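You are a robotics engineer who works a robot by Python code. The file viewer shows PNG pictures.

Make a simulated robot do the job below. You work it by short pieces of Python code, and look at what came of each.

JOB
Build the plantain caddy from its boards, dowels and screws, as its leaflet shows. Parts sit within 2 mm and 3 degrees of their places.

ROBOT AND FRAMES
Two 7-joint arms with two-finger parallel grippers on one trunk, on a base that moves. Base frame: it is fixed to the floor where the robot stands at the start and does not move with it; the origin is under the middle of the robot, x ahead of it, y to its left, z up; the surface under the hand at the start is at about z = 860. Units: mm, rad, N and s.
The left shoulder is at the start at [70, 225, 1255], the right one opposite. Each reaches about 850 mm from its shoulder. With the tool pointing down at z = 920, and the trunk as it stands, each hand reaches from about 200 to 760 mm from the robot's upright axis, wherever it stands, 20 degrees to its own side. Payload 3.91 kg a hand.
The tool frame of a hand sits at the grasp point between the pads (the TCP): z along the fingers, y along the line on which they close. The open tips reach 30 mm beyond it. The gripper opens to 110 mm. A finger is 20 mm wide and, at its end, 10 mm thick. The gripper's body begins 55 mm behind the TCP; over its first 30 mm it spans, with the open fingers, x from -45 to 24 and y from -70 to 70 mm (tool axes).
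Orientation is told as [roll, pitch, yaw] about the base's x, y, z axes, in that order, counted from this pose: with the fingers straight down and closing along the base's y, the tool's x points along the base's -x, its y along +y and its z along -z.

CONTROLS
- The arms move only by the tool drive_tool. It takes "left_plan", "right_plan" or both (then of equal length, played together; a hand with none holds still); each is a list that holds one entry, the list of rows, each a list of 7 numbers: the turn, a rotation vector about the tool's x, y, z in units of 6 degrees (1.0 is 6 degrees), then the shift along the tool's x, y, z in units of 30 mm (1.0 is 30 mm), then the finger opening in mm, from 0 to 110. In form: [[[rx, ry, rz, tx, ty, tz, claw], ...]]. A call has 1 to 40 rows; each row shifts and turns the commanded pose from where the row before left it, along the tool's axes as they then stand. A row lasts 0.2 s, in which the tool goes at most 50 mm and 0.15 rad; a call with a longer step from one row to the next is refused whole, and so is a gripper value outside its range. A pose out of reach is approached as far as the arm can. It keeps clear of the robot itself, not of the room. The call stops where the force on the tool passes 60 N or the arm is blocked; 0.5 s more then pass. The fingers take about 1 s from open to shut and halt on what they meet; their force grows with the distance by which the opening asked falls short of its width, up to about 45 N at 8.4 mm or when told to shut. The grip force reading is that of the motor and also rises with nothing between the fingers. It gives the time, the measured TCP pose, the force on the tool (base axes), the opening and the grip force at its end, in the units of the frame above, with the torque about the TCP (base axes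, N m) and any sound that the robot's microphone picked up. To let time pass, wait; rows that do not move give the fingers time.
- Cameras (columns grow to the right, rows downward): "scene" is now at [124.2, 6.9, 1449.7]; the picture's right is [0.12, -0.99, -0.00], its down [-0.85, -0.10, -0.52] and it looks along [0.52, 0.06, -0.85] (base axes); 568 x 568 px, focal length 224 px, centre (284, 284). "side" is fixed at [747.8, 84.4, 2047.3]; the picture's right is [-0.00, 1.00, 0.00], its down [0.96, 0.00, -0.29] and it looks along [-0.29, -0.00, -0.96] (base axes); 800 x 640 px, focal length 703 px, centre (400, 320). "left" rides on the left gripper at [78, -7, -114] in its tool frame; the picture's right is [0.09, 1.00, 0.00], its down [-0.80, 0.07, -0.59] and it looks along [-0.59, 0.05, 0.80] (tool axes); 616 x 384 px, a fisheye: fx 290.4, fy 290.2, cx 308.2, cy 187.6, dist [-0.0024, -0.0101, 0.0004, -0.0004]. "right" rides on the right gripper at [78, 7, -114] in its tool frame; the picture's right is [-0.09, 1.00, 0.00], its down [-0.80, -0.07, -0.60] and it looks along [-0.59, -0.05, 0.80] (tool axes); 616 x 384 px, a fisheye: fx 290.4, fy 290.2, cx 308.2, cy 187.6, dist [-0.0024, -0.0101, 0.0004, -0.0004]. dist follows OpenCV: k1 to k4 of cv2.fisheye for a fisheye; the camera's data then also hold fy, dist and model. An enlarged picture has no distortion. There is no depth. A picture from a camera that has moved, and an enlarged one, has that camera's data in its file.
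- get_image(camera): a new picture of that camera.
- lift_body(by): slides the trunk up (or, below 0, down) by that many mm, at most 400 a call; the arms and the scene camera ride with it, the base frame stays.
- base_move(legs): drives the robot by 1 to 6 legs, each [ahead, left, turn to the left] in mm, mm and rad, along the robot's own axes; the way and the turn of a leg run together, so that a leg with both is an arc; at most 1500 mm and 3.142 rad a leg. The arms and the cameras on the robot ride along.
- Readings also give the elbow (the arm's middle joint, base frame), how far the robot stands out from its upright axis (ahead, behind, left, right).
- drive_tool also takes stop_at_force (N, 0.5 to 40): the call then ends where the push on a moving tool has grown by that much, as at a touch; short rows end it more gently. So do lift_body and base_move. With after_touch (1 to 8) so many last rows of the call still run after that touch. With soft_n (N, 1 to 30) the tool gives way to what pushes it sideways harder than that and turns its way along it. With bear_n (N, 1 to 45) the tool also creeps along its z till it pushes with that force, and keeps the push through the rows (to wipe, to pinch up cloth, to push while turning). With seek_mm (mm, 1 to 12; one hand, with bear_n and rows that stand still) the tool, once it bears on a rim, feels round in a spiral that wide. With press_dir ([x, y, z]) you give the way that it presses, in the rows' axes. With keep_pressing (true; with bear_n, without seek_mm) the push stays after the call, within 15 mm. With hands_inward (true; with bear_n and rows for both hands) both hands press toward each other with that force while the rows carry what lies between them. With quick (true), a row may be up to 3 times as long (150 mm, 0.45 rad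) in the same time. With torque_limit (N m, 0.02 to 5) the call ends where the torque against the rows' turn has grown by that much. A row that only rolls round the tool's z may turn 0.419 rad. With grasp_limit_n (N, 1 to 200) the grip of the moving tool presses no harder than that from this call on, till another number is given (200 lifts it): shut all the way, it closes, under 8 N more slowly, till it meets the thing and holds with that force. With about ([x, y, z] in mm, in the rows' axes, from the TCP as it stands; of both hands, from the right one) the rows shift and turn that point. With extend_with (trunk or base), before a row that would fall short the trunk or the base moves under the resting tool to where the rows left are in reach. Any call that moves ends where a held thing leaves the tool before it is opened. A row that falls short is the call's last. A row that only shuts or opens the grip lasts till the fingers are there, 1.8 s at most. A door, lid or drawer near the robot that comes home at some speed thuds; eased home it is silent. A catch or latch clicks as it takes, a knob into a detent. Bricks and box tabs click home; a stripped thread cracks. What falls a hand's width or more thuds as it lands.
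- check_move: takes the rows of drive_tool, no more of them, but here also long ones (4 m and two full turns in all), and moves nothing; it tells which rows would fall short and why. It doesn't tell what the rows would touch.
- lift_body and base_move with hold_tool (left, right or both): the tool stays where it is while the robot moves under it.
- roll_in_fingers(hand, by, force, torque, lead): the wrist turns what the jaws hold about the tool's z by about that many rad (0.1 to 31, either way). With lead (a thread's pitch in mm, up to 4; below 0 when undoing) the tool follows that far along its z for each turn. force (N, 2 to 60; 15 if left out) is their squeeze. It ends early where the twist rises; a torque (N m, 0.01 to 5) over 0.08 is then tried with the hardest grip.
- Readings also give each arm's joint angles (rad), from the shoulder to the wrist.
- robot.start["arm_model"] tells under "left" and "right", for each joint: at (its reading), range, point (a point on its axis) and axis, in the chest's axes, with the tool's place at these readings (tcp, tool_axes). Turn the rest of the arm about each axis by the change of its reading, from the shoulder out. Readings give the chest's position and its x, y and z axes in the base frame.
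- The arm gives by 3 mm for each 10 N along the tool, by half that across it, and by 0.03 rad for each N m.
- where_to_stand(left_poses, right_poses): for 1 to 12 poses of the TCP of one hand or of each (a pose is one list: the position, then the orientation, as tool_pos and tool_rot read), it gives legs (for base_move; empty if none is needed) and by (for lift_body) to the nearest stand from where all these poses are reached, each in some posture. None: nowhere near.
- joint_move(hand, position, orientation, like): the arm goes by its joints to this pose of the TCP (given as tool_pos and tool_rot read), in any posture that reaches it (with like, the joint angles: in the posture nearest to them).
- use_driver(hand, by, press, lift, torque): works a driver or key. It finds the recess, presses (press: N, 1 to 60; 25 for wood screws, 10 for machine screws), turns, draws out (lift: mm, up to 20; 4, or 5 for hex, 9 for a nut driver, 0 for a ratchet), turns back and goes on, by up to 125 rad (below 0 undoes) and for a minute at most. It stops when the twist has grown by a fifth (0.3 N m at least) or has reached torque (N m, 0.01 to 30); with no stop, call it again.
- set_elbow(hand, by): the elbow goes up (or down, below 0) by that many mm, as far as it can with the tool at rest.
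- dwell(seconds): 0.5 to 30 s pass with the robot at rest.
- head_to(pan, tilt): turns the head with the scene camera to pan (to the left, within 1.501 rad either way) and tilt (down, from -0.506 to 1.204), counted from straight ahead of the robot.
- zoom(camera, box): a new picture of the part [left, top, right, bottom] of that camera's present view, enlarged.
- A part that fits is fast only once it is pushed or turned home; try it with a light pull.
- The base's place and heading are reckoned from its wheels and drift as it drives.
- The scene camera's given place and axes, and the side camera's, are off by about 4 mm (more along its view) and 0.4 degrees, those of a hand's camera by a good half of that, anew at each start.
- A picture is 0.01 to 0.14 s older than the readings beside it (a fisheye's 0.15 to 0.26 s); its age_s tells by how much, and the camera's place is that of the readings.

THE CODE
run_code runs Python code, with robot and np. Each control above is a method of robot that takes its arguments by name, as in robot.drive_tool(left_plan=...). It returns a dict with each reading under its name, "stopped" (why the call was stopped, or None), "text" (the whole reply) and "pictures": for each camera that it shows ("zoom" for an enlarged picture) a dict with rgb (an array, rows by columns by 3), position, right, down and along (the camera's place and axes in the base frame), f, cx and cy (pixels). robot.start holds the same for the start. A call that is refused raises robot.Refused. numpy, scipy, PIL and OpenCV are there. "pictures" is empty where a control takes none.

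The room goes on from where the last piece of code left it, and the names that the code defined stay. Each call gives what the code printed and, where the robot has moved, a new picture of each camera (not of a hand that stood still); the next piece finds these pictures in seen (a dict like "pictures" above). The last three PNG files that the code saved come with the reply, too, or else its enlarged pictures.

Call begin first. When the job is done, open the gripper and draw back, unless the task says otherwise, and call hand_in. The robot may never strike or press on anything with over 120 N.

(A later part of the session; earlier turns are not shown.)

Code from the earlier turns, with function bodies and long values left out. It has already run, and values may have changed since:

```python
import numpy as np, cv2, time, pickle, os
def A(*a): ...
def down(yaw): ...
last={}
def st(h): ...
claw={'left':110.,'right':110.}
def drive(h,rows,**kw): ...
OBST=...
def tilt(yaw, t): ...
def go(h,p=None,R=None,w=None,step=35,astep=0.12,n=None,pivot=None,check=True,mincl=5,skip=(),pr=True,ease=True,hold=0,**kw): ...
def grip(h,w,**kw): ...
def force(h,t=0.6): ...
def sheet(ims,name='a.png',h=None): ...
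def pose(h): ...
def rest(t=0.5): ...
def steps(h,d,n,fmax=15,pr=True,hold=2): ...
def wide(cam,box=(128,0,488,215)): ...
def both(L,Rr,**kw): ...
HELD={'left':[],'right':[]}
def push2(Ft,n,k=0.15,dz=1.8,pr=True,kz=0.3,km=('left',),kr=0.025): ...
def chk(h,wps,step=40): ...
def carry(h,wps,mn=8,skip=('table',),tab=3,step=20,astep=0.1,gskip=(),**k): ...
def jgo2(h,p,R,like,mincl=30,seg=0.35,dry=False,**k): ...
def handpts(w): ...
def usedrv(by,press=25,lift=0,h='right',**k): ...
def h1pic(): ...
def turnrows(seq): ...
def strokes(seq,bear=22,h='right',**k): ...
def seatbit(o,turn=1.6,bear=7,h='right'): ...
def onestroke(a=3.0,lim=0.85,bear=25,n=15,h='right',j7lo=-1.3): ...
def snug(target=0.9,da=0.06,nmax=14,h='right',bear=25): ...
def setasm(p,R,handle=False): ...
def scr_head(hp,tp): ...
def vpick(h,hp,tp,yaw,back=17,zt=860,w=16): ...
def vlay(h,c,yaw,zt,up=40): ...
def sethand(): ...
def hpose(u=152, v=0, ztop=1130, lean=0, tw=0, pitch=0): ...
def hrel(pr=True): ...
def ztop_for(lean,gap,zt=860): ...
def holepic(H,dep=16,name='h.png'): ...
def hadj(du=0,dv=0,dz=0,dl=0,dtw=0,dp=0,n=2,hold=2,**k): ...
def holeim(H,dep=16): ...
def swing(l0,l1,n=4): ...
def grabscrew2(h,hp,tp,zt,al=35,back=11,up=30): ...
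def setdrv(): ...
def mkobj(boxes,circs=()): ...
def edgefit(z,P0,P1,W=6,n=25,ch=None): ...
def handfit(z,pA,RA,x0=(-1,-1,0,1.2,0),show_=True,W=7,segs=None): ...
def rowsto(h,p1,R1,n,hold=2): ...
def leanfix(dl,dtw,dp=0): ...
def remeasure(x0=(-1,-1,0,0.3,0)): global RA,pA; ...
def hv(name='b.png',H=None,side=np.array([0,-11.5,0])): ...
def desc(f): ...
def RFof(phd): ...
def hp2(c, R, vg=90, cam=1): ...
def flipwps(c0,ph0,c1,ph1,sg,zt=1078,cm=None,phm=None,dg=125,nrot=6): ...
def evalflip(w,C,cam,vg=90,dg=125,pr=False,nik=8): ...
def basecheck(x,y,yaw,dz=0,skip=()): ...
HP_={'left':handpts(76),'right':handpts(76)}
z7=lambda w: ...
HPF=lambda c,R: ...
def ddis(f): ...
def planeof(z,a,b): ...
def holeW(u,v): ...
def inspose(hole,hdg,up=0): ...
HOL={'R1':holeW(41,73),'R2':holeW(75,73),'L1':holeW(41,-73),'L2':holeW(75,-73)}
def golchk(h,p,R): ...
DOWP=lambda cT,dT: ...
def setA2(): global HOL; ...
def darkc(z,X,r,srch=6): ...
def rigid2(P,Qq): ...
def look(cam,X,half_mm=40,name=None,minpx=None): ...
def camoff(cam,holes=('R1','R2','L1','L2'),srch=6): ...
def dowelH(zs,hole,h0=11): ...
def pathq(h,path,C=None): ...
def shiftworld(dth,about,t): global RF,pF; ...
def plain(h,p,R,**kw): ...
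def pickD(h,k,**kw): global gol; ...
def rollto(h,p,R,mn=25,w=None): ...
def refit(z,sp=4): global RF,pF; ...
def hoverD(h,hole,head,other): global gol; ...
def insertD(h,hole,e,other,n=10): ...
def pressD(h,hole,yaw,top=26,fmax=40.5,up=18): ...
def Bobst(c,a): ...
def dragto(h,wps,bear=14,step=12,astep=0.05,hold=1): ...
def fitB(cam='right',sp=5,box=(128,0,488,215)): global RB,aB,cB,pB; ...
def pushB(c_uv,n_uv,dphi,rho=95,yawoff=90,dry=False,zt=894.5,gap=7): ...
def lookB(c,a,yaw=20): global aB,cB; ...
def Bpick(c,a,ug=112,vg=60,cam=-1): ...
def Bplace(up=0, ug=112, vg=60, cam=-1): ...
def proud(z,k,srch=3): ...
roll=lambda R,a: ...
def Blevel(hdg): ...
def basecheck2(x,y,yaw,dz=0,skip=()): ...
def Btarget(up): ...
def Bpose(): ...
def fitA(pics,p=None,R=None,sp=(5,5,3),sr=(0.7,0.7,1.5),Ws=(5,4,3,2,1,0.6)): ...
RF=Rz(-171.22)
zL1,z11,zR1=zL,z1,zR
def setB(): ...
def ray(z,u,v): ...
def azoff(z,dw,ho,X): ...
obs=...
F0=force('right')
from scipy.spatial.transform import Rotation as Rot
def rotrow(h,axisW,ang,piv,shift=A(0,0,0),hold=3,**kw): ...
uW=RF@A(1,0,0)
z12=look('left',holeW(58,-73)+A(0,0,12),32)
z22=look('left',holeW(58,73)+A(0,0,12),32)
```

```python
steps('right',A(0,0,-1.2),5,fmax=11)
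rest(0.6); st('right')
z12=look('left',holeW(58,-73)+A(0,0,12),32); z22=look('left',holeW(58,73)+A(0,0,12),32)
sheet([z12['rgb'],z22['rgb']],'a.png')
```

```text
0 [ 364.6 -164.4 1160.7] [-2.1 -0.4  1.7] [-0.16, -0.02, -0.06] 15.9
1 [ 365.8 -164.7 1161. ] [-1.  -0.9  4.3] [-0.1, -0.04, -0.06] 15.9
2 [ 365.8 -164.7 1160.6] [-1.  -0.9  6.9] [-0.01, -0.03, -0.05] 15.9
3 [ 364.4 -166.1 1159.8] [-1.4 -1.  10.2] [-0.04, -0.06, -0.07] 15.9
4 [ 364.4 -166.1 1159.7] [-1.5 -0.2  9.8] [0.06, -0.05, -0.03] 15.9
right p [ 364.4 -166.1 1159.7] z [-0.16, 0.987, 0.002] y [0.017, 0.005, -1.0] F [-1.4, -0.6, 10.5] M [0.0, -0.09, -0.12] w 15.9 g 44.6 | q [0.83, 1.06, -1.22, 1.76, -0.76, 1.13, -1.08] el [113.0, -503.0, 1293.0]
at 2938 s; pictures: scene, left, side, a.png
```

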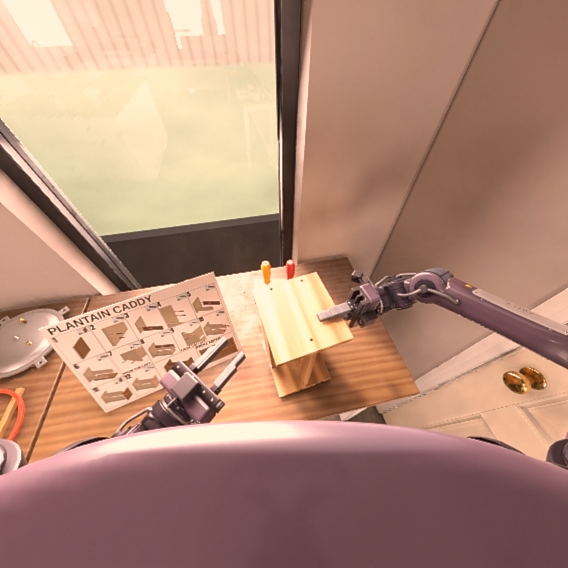

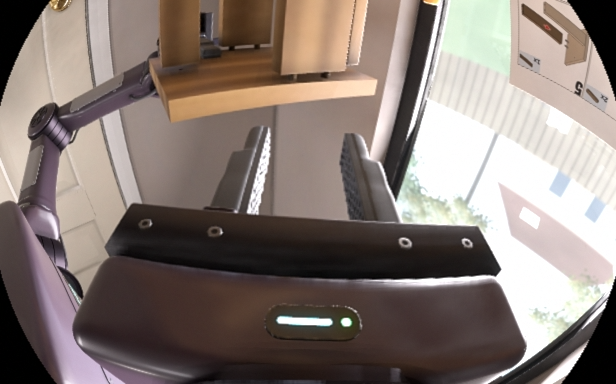

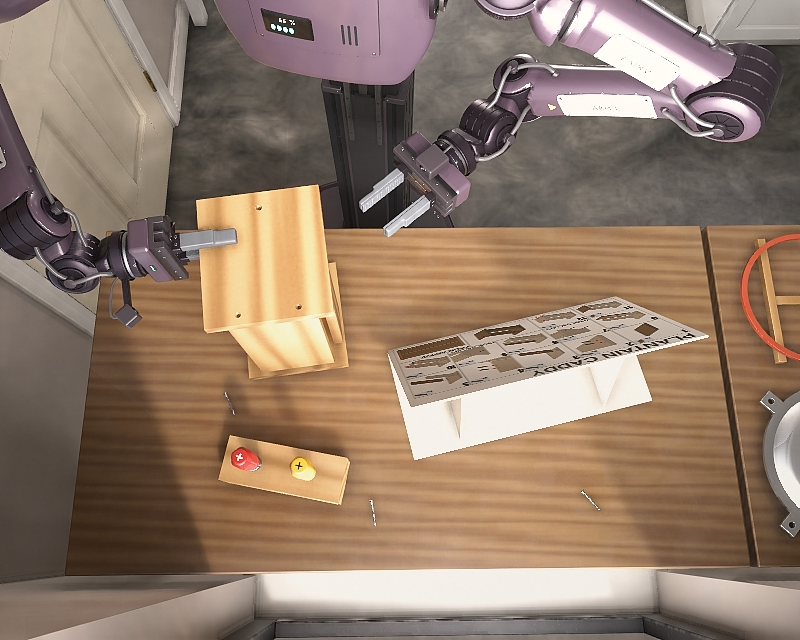

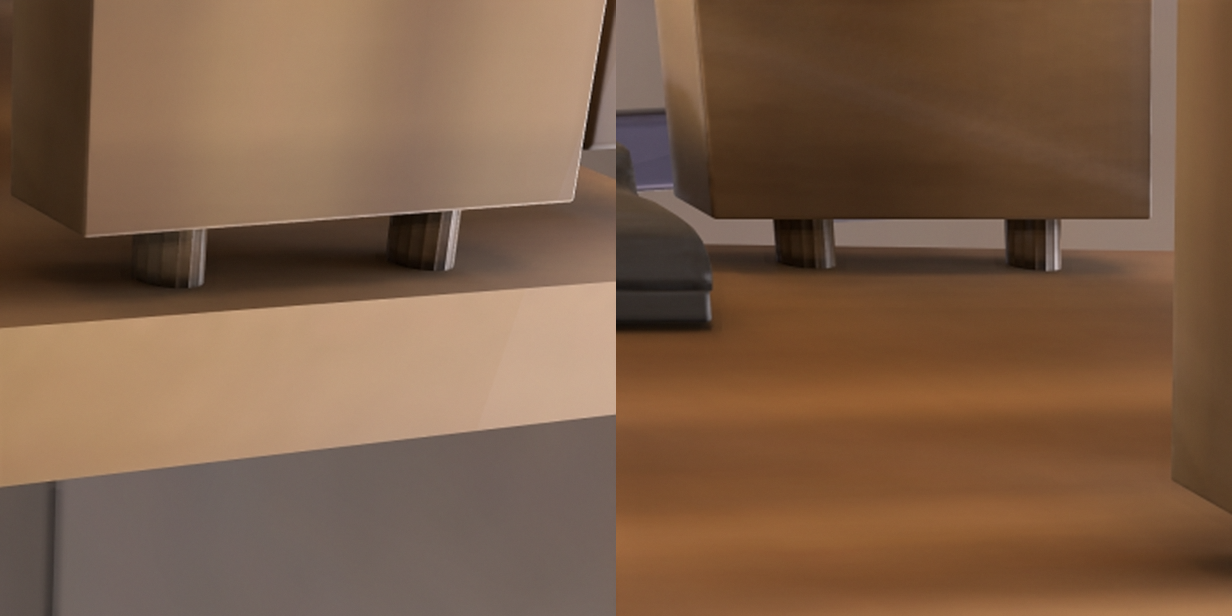

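```python
steps('right',A(0,0,1.2),3,fmax=99)
print(force('right'))
grip('right',34)
rest(0.6); st('right')
z12=look('left',holeW(58,-73)+A(0,0,12),32); z22=look('left',holeW(58,73)+A(0,0,12),32)
sheet([z12['rgb'],z22['rgb']],'a.png')
```

```text
0 [ 364.4 -166.1 1159.7] [-1.8 -1.5  9.9] [-0.03, -0.07, -0.1] 15.9
1 [ 364.4 -166.2 1159.8] [-1.4  0.8  4.9] [0.01, 0.02, -0.1] 15.9
2 [ 364.4 -166.2 1159.9] [-0.7  0.7  3. ] [0.09, 0.05, -0.02] 15.9
(array([-0.3,  0.1,  3.1]), array([ 0.06,  0.  , -0.02]))
right p [ 364.3 -166.3 1159.8] z [-0.161, 0.987, 0.005] y [0.009, 0.007, -1.0] F [-0.5, 0.3, -0.3] M [0.03, 0.0, 0.01] w 34.0 g 0.2 | q [0.82, 1.07, -1.21, 1.76, -0.76, 1.12, -1.07] el [114.0, -503.0, 1295.0]
at 2943 s; pictures: scene, right, left, side, a.png
```

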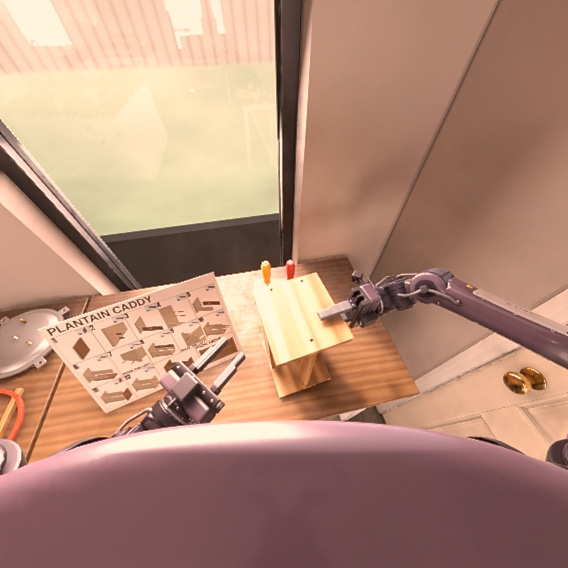

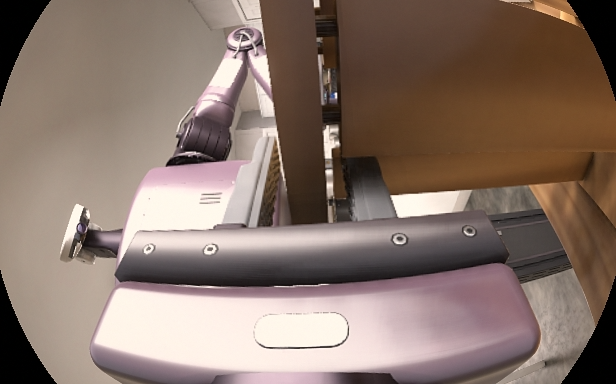

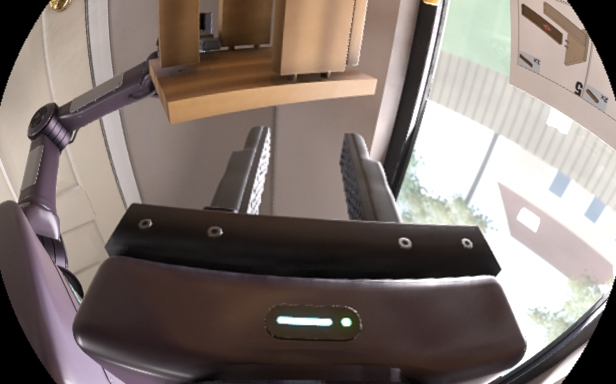

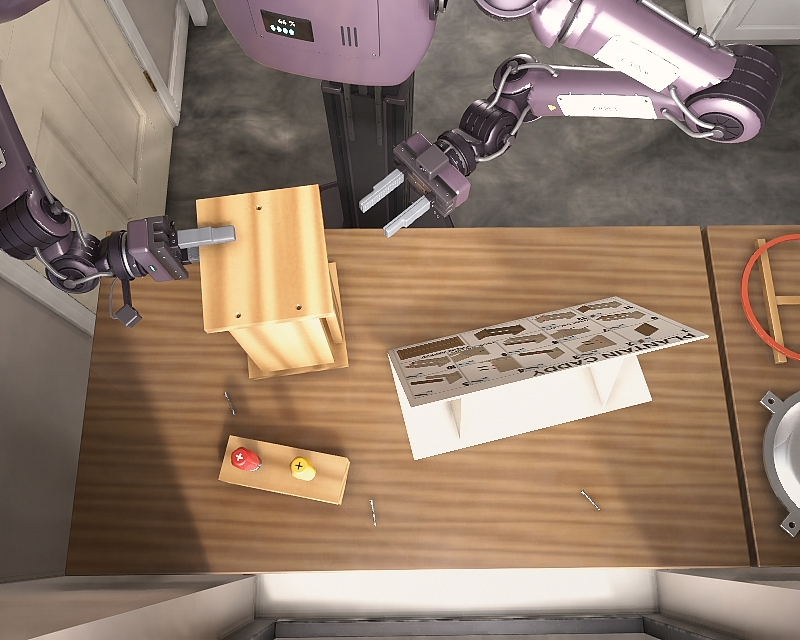

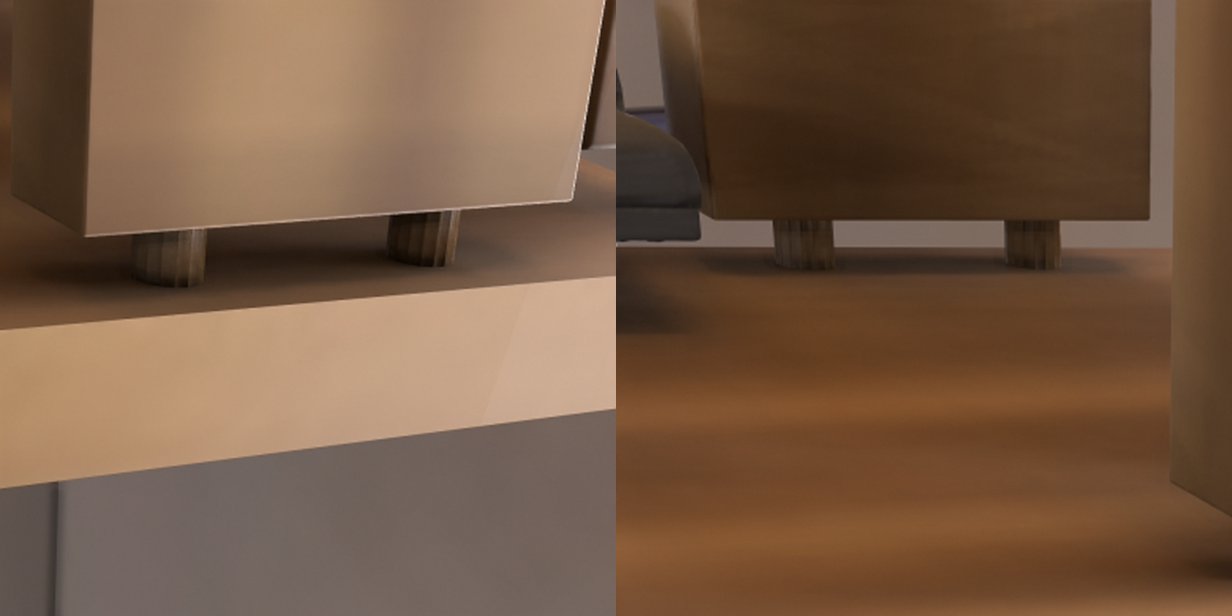

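```python
HELD['right']=[]; HP_['right']=handpts(34)
p,R=pose('right')
r=go('right',p-R[:,2]*85,R,step=12,check=False,stop_at_force=5)
OBST['B']=(holeW(81,0)+A(0,0,15),RF.copy(),A(95,85,8))
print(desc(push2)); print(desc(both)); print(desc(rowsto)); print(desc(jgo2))
pR=holeW(58,71)+A(0,0,23+30+30); pL=holeW(58,-71)+A(0,0,23+30+30)
print(pR,pL)
p,R=pose('right')
print(chk('right',[(p+A(0,0,110),R),(pR+A(0,-20,40),down(100)),(pR,down(100))]))
p,R=pose('left')
print(chk('left',[(p+A(0,20,110),R),(pL+A(0,20,40),down(-80)),(pL,down(-80))]))
```

```text
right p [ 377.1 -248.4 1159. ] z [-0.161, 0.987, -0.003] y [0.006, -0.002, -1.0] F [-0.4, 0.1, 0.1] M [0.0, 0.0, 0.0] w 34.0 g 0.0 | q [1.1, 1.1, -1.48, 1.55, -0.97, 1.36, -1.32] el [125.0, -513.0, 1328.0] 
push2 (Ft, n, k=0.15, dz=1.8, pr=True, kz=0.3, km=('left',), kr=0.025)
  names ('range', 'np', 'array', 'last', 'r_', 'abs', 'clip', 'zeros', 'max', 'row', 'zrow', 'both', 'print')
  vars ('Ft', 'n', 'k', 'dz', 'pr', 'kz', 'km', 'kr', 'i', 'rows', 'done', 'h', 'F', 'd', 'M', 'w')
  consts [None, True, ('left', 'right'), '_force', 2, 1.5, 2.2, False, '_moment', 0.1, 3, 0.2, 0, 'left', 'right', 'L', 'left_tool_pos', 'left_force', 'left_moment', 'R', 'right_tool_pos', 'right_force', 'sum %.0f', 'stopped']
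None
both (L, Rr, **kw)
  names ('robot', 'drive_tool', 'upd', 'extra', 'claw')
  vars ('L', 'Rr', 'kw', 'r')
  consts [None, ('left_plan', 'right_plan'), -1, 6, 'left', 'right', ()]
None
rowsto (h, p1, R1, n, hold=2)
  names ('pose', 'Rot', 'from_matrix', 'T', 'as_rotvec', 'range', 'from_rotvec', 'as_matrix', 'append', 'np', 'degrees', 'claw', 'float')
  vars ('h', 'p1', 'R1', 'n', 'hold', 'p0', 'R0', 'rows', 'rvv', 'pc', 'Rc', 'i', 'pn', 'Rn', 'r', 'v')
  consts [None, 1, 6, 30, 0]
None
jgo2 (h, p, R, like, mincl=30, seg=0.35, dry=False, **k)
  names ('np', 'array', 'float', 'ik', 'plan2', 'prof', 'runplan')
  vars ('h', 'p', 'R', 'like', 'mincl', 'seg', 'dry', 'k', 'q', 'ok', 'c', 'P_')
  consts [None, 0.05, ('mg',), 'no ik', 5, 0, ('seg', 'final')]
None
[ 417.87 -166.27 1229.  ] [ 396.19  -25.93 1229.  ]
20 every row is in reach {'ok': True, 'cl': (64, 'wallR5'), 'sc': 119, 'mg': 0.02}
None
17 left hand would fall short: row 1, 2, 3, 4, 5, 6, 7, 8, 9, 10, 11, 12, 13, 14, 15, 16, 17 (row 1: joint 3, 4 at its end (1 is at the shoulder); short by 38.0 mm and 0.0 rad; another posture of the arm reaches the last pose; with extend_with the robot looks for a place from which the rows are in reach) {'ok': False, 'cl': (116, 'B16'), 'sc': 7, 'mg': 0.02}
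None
at 2947 s; pictures: scene, right, side
```

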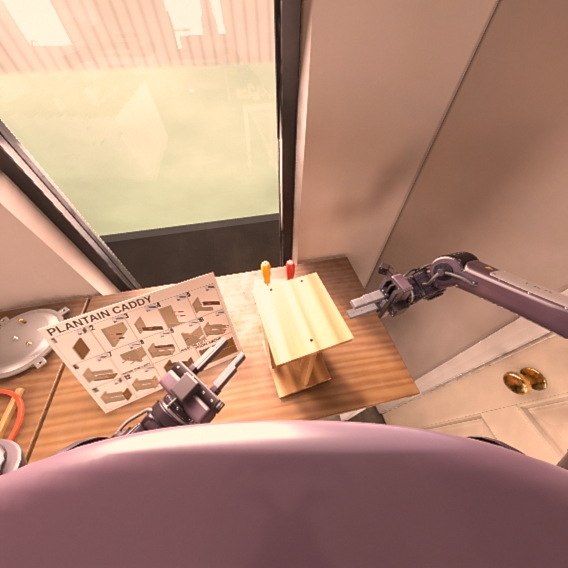

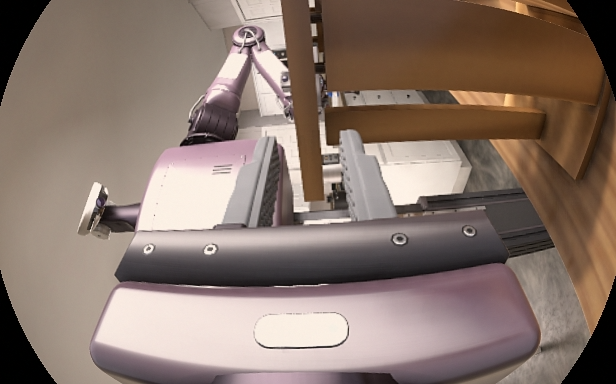

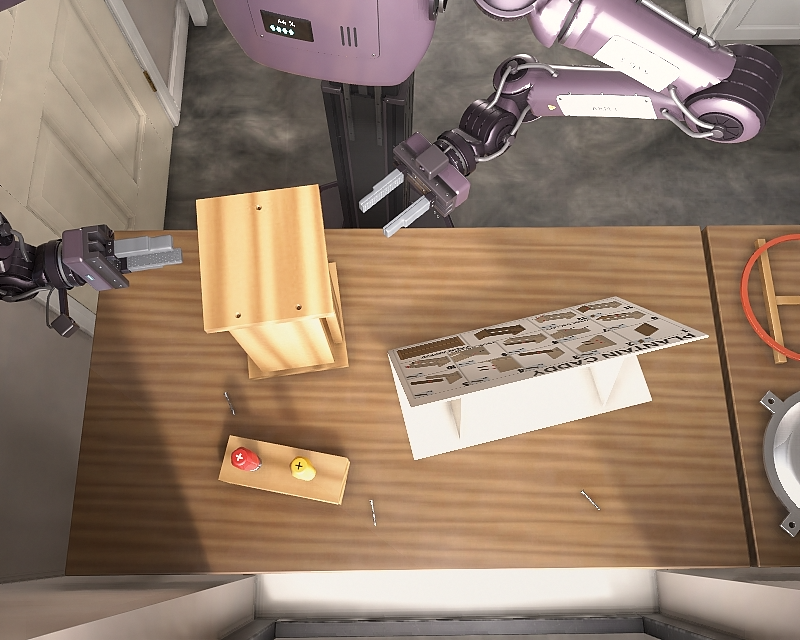

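```python
p,R=pose('right')
go('right',p+A(0,0,110),R,w=0,mincl=15)
go('right',pR+A(0,-20,40),down(100),mincl=15)
go('right',pR,down(100),mincl=5)
wl=[(A(375,90,1175),tilt(-80,90)),(A(386,110,1239),tilt(-80,70)),(pL+A(0,30,40),down(-80)),(pL,down(-80))]
chk('left',wl)
```

```text
right p [ 377.5 -249.  1269.8] z [-0.161, 0.987, -0.003] y [0.004, -0.002, -1.0] F [0.5, -0.2, -0.8] M [0.0, 0.0, -0.02] w 0.0 g 35.0 | q [1.01, 1.23, -1.1, 1.76, -0.93, 1.34, -0.98] el [89.0, -524.0, 1341.0] 
right p [ 417.8 -184.  1267.9] z [0.006, -0.009, -1.0] y [-0.985, -0.171, -0.004] F [-0.3, -0.1, 0.4] M [0.01, 0.03, -0.02] w 0.0 g 34.5 | q [2.18, 0.55, -1.85, 1.92, -1.45, 0.49, 0.96] el [229.0, -407.0, 1546.0] 
right p [ 420.  -167.5 1230. ] z [-0.001, 0.009, -1.0] y [-0.985, -0.172, -0.001] F [1.2, -0.1, -0.6] M [-0.03, 0.04, 0.02] w 0.0 g 34.2 | q [2.19, 0.49, -1.97, 1.94, -1.28, 0.47, 1.05] el [238.0, -399.0, 1549.0] 
19 left hand would fall short: row 11 (row 11: joint 3, 4 at its end (1 is at the shoulder); short by 6.0 mm and 0.07 rad; another posture of the arm reaches the last pose; with extend_with the robot looks for a place from which the rows are in reach) {'ok': False, 'cl': (113, 'B16'), 'sc': 22, 'mg': 0.02}
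at 2955 s; pictures: scene, right, side
```

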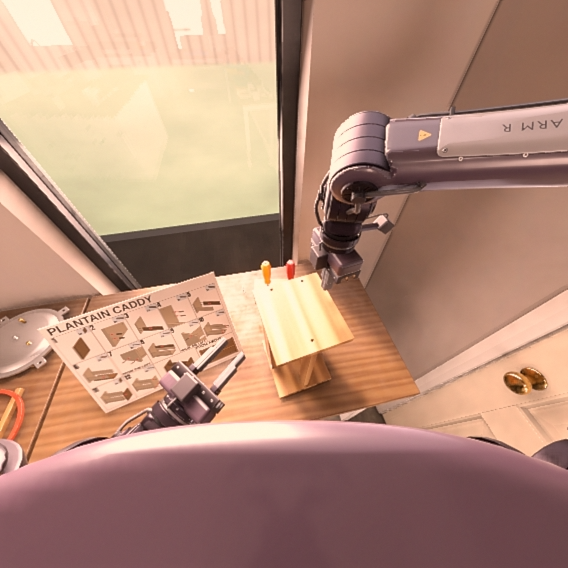

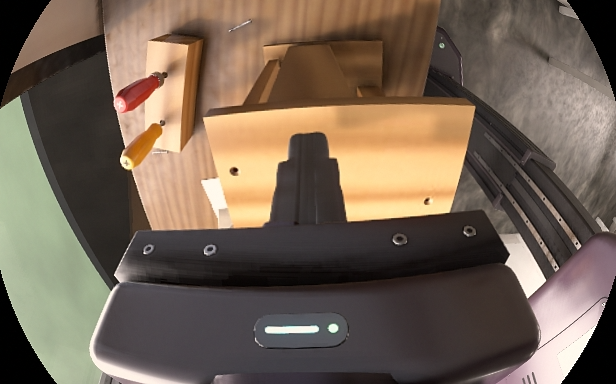

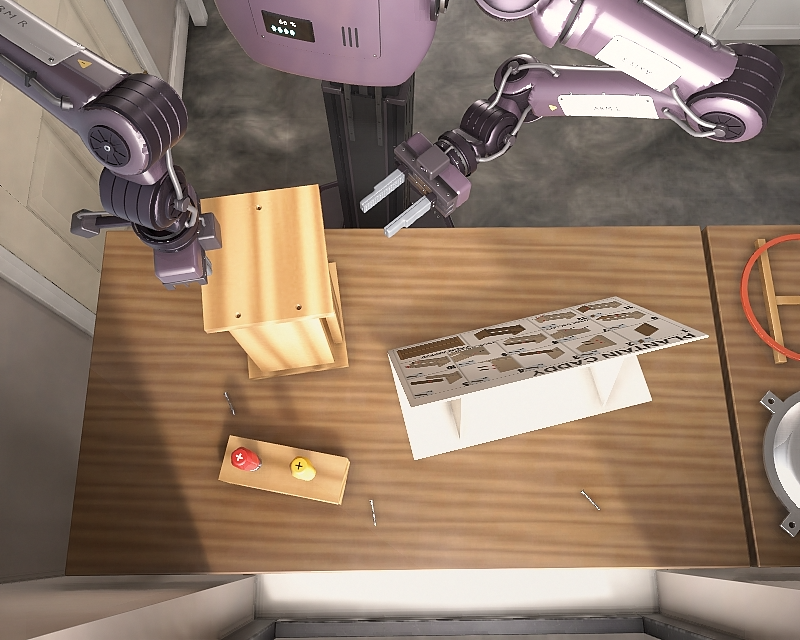

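```python
for wl in ([(A(385,90,1175),tilt(-80,90)),(A(405,90,1225),tilt(-80,60)),(A(410,40,1255),tilt(-80,20)),(pL+A(0,10,15),down(-80)),(pL,down(-80))],
           [(A(385,90,1175),tilt(-80,90)),(A(400,70,1215),tilt(-80,55)),(pL+A(0,30,20),tilt(-80,15)),(pL,down(-80))]):
    chk('left',wl)
print(tilt(-80,0),down(-80))
```

```text
18 every row is in reach {'ok': True, 'cl': (113, 'B16'), 'sc': 23, 'mg': 0.02}
17 every row is in reach {'ok': True, 'cl': (113, 'B16'), 'sc': 23, 'mg': 0.02}
[[-0.17  0.98  0.  ]
 [ 0.98  0.17  0.  ]
 [ 0.    0.   -1.  ]] [[-0.17  0.98  0.  ]
 [ 0.98  0.17  0.  ]
 [ 0.    0.   -1.  ]]
at 2955 s; pictures: scene, side
```

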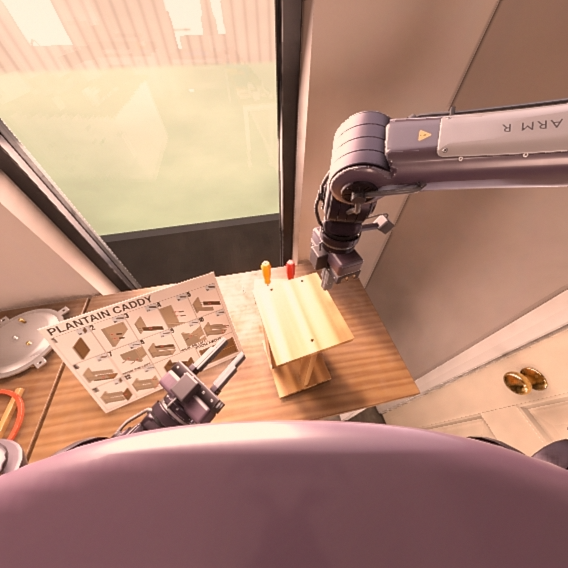

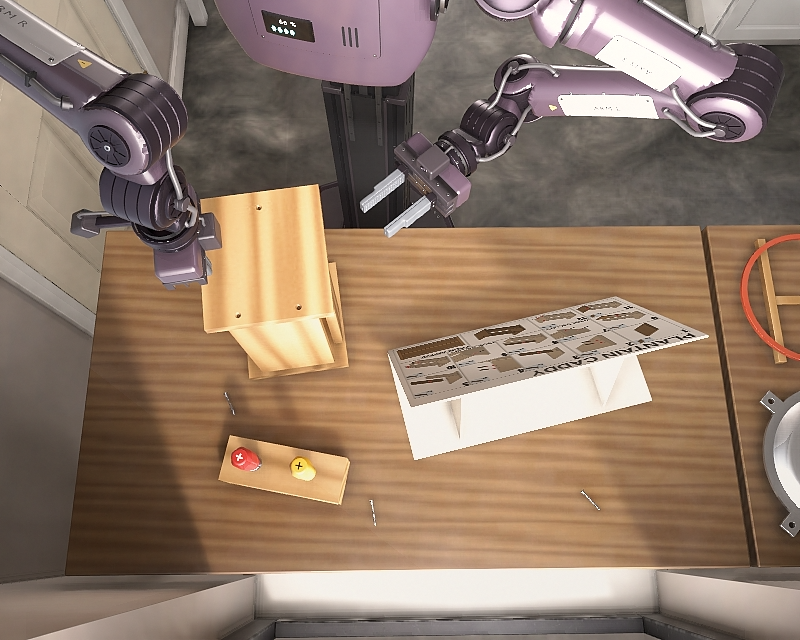

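```python
HP_['left']=handpts(40)
wl=[(A(385,90,1175),tilt(-80,90)),(A(405,90,1225),tilt(-80,60)),(A(410,40,1255),tilt(-80,20)),(pL+A(0,10,15),down(-80)),(pL,down(-80))]
r=carry('left',wl,mn=10,step=30)
grip('left',0); HP_['left']=handpts(0)
st('left'); st('right')
```

```text
gate ([(19, 'chest'), (30, 'B'), (34, 'oarm')], 1063)
left p [ 394.4  -25.5 1228.9] z [0.003, 0.002, -1.0] y [0.985, 0.172, 0.003] F [0.1, -0.2, -0.1] M [-0.01, -0.01, -0.02] w 40.3 g 0.1 | q [2.18, 0.39, -1.87, 2.06, -1.26, 0.46, 2.02] el [373.0, 261.0, 1555.0] 
left p [ 394.8  -25.4 1228.4] z [0.003, 0.002, -1.0] y [0.985, 0.172, 0.003] F [-0.3, -0.1, -0.3] M [0.0, 0.01, 0.02] w 0.1 g 34.1 | q [2.17, 0.39, -1.87, 2.05, -1.26, 0.46, 2.02] el [374.0, 261.0, 1554.0] 
right p [ 419.1 -168.7 1229.7] z [-0.001, 0.009, -1.0] y [-0.985, -0.172, -0.001] F [0.6, 0.3, -0.3] M [0.01, 0.01, 0.01] w 0.0 g 35.2 | q [2.19, 0.49, -1.97, 1.95, -1.28, 0.47, 1.06] el [235.0, -392.0, 1551.0]
at 2966 s; pictures: scene, left, side
```

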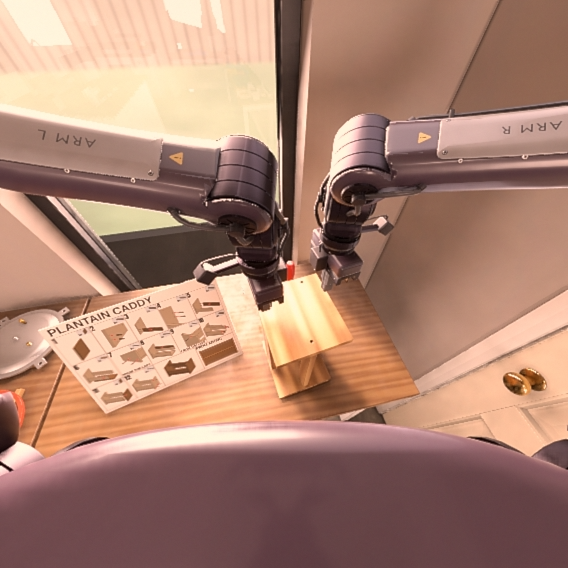

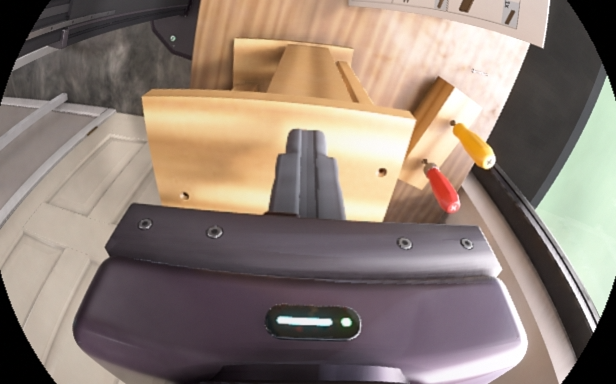

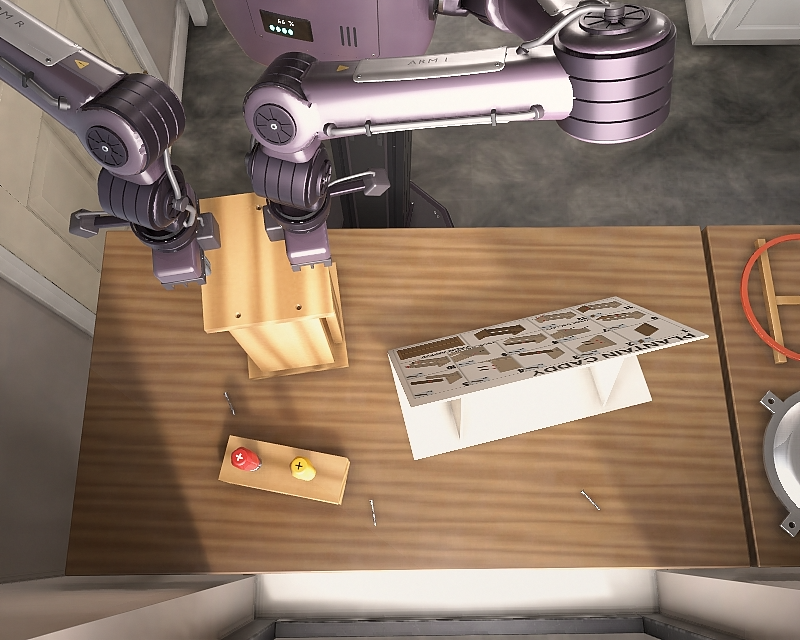

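```python
def wrow(h,d):
    p,R=pose(h); return [0,0,0]+list(R.T@np.array(d,float)/30)+[claw[h]]
def zr(h): return [0,0,0,0,0,0,claw[h]]
def press2(Ft,n,dz=1.6,k=0.1):
    for i in range(n):
        rows={};done=True
        for h in ('left','right'):
            F=np.array(last[h+'_force'])
            d=np.r_[np.where(np.abs(F[:2])>2.0,k*F[:2],0),0.]
            e=Ft-F[2]
            if e>1.5: d[2]=-min(dz,max(0.7,0.3*e)); done=False
            rows[h]=[wrow(h,d),zr(h),zr(h),zr(h)]
        if done: break
        r=both(rows['left'],rows['right'])
        print(i,'L',np.round(r['left_tool_pos'],1),np.round(r['left_force'],1),'R',np.round(r['right_tool_pos'],1),np.round(r['right_force'],1),r.get('stopped') or '', 'SOUND' if ('thud' in r['text'] or 'click' in r['text'] or 'crack' in r['text']) else '')
        if r.get('stopped'): break
print([k for k in last.keys()])
r=both(rowsto('left',A(*pL[:2],1203),down(-80),4),rowsto('right',A(*pR[:2],1203),down(100),4))
st('left'); st('right')
press2(25,16)
```

```text
['stopped', 'text', 'clock', 'left_tool_pos', 'left_tool_rot', 'left_force', 'left_mean force', 'left_moment', 'left_gripper_width', 'left_grasp_force', 'left_joint angles', 'left_elbow', 'right_tool_pos', 'right_tool_rot', 'right_force', 'right_mean force', 'right_moment', 'right_gripper_width', 'right_grasp_force', 'right_joint angles', 'right_elbow', 'trunk travel left (down, up)', 'robot x, y, heading', 'stands out', 'chest position', 'chest axes', 'head pan, tilt', "left joints allow a turn about the tool's z of", "right joints allow a turn about the tool's z of", 'stopped in row 23 (right hand)', 'stopped in row 15 (right hand)', 'stopped in row 12 (right hand)', 'stopped in row 9 (right hand)', 'stopped in row 10 (left hand)', 'stopped in row 11 (left hand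)', 'stopped in row 12 (left hand)', 'stopped in row 11 (right hand)', 'left hand out of reach, approached as far as the arm can', 'heard', 'stopped in row 10 (right hand)', 'stopped in row 8 (right hand)', 'turned', 'stopped in row 6 (right hand)', 'stopped in row 5 (right hand)', 'stopped in row 4 (right hand)', 'stopped in row 14 (right hand)', 'stopped in row 16 (right hand)', 'stopped in row 9 (left hand)', 'stopped in row 3 (left hand)', 'stopped in row 13 (right hand)']
left p [ 394.5  -25.5 1202.7] z [0.003, 0.002, -1.0] y [0.985, 0.172, 0.003] F [-1.2, 0.0, 0.4] M [0.05, -0.02, 0.0] w 0.1 g 33.7 | q [2.12, 0.38, -1.9, 2.06, -1.23, 0.4, 2.02] el [382.0, 257.0, 1544.0] 
right p [ 419.  -166.3 1201.7] z [-0.005, -0.002, -1.0] y [-0.985, -0.171, 0.005] F [0.6, 0.1, -0.1] M [0.04, -0.01, -0.01] w 0.0 g 35.0 | q [2.18, 0.46, -2.05, 1.96, -1.19, 0.43, 1.1] el [244.0, -387.0, 1547.0] 
0 L [ 395.2  -25.3 1201.4] [ 0.1  0.4 -0.1] R [ 417.5 -166.6 1201.9] [ 0.3 -1.   1. ]  
1 L [ 394.5  -26.5 1199.7] [ 0.4  0.8 -0.4] R [ 419.  -166.2 1199.3] [0.1 0.4 0.1]  
2 L [ 396.9  -26.5 1199.1] [0.  0.7 0.8] R [ 417.7 -165.3 1199. ] [ 0.8 -1.4  1.7]  
3 L [ 396.6  -26.5 1198.9] [ 0.2 -0.2  3.8] R [ 417.7 -165.3 1198.9] [-1.   0.3  3. ]  
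4 L [ 395.6  -25.9 1197.7] [-0.6  1.5  6.7] R [ 417.6 -165.2 1198.8] [ 1.9 -2.3  8.9]  
5 L [ 395.6  -26.  1197.2] [0.1 2.5 9.8] R [ 418.6 -165.5 1196.8] [-0.7 -0.7 10.6]  
6 L [ 396.1  -24.8 1197.6] [-0.1  0.1 12.4] R [ 418.6 -165.5 1196.4] [-0.4 -1.9 12.8]  
7 L [ 394.5  -25.9 1197. ] [ 0.   3.6 15.5] R [ 418.5 -165.8 1196.4] [ 0.8 -3.2 16.1]  
8 L [ 395.2  -25.6 1195.8] [-0.6  1.9 16.5] R [ 418.5 -165.7 1195.9] [ 0.3 -2.6 17.5]  
9 L [ 395.1  -25.6 1195.4] [-0.6  2.9 19.6] R [ 418.2 -166.2 1196. ] [ 0.5 -2.8 19.3]  
10 L [ 395.2  -25.9 1194.5] [ 0.1  1.1 21. ] R [ 418.2 -166.3 1195.6] [-1.  -1.1 22.2]  
11 L [ 395.1  -25.9 1194. ] [-1.2  1.8 23.7] R [ 419.1 -166.3 1195.7] [ 0.4 -0.3 23.5]
at 2979 s; pictures: scene, right, left, side
```

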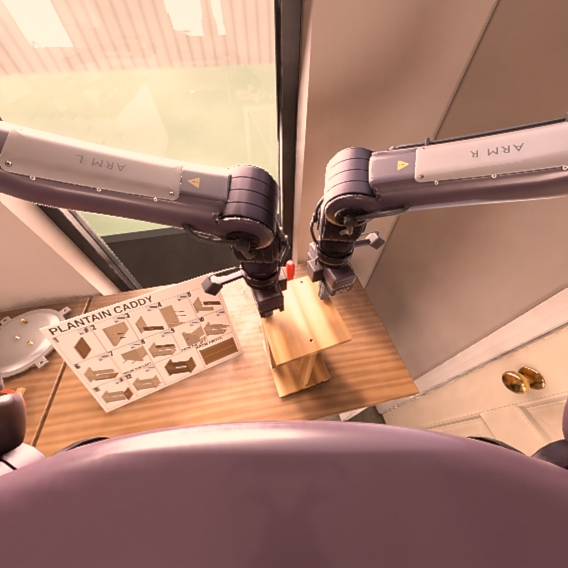

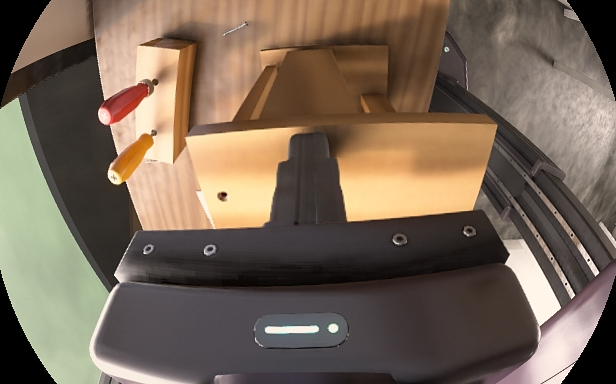

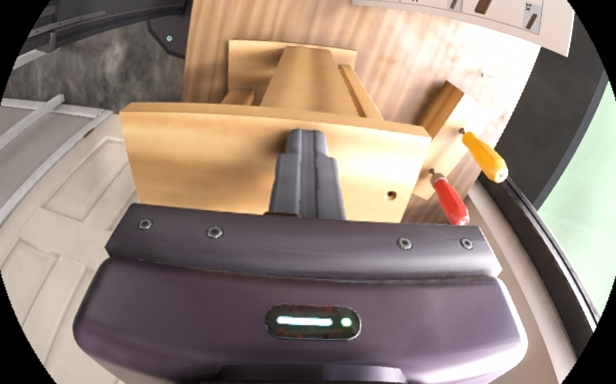

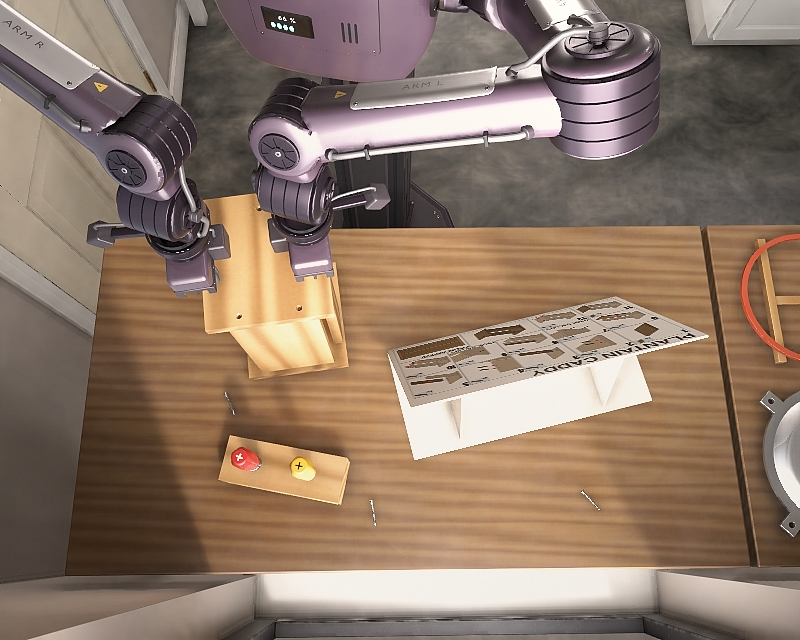

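```python
press2(50,22)
```

```text
0 L [ 395.6  -25.2 1193.9] [-1.3  0.9 26.4] R [ 419.  -166.2 1195.3] [ 0.8 -1.4 25.5]  
1 L [ 395.6  -25.7 1193.6] [-0.3  2.4 28.9] R [ 417.3 -166.2 1193.1] [ 1.5 -2.6 26.3]  
2 L [ 395.6  -25.7 1193.1] [ 0.2  3.5 31.5] R [ 417.3 -166.2 1192.6] [ 0.3 -2.9 30.2]  
3 L [ 395.4  -25.6 1193.5] [ 0.9  1.1 34.3] R [ 417.4 -165.6 1194.1] [ 1.  -1.9 32.1]  
4 L [ 395.7  -25.8 1192.3] [ 1.5  2.  38.4] R [ 418.  -166.1 1191.8] [ 0.9 -3.4 35. ]  
5 L [ 394.7  -24.7 1191.9] [ 0.8  1.3 39.8] R [ 418.2 -167.  1191. ] [ 2.1 -3.1 37.6]  
6 L [ 394.7  -24.7 1191.8] [ 1.2  2.6 42.1] R [ 418.1 -167.  1190.9] [ 1.9 -2.5 37.7]  
7 L [ 394.7  -24.8 1191.8] [ 1.8  0.9 45.4] R [ 418.1 -167.2 1190.7] [ 1.7 -0.5 42.1]  
8 L [ 394.7  -24.8 1191.8] [ 1.4  1.1 47.6] R [ 418.1 -167.2 1190.7] [ 1.5 -1.5 46.2]  
9 L [ 394.6  -24.7 1191.8] [ 5.5  2.5 49.7] R [ 418.1 -167.1 1190.7] [ 1.1 -3.6 48.8]
at 2988 s; pictures: scene, right, left, side
```

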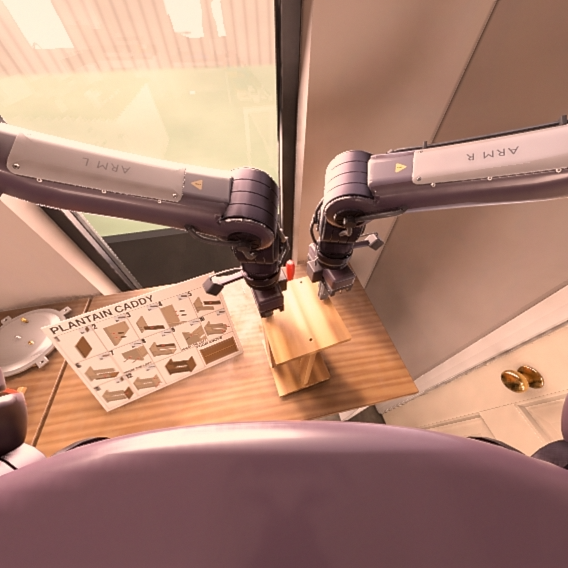

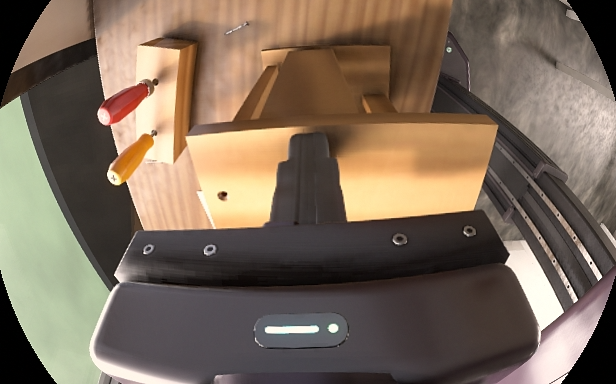

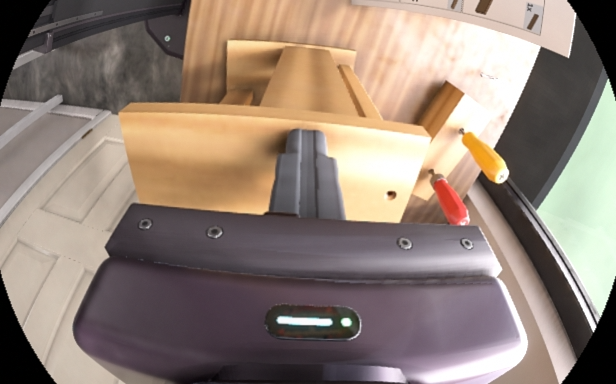

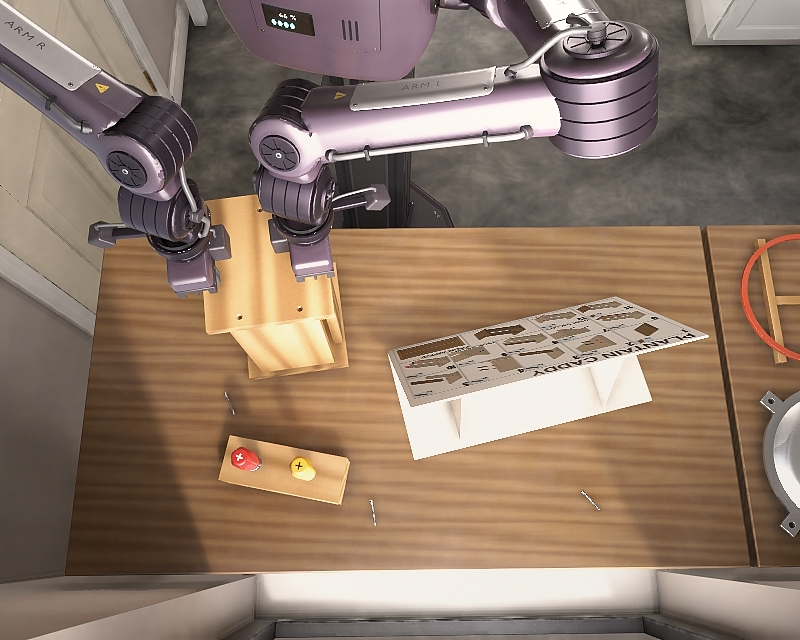

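```python
r=both([wrow('left',A(0,0,4))]*5+[wrow('left',A(0,0,12))]*3+[zr('left')]*2,[wrow('right',A(0,0,4))]*5+[wrow('right',A(0,0,12))]*3+[zr('right')]*2)
st('left'); st('right')
OBST['B']=(holeW(81,0)+A(0,0,8),RF.copy(),A(95,85,8)); OBST.pop('dowels',None)
wl=[(A(410,40,1255),tilt(-80,20)),(A(405,90,1225),tilt(-80,60)),(A(385,90,1190),tilt(-80,85))]
r=carry('left',wl,mn=10,step=30)
rest(0.8)
zL=wide('left',box=(150,0,450,160))
z12=look('left',holeW(58,-81),50)
sheet([zL['rgb'],z12['rgb']],'a.png')
```

```text
left p [ 397.1  -24.2 1223.9] z [-0.006, 0.002, -1.0] y [0.985, 0.174, -0.006] F [0.1, -0.8, 0.3] M [0.01, 0.01, -0.01] w 0.1 g 33.9 | q [2.2, 0.38, -1.91, 2.05, -1.22, 0.48, 2.02] el [372.0, 260.0, 1561.0] 
right p [ 417.1 -168.5 1223. ] z [-0.006, 0.001, -1.0] y [-0.985, -0.171, 0.006] F [0.7, 0.7, 0.7] M [0.01, -0.01, 0.0] w 0.0 g 34.5 | q [2.23, 0.47, -2.03, 1.96, -1.22, 0.48, 1.08] el [236.0, -391.0, 1559.0] 
gate ([(34, 'B'), (42, 'oarm'), (50, 'rail-1')], 1097)
left p [ 387.    90.  1191.5] z [0.172, -0.982, -0.083] y [0.985, 0.173, -0.001] F [0.1, -0.2, 0.0] M [-0.01, 0.0, 0.0] w 0.1 g 34.3 | q [1.69, 1.75, -2.41, 2.31, 0.05, 0.62, 0.88] el [139.0, 508.0, 1386.0]
at 2998 s; pictures: scene, right, left, side, a.png
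```

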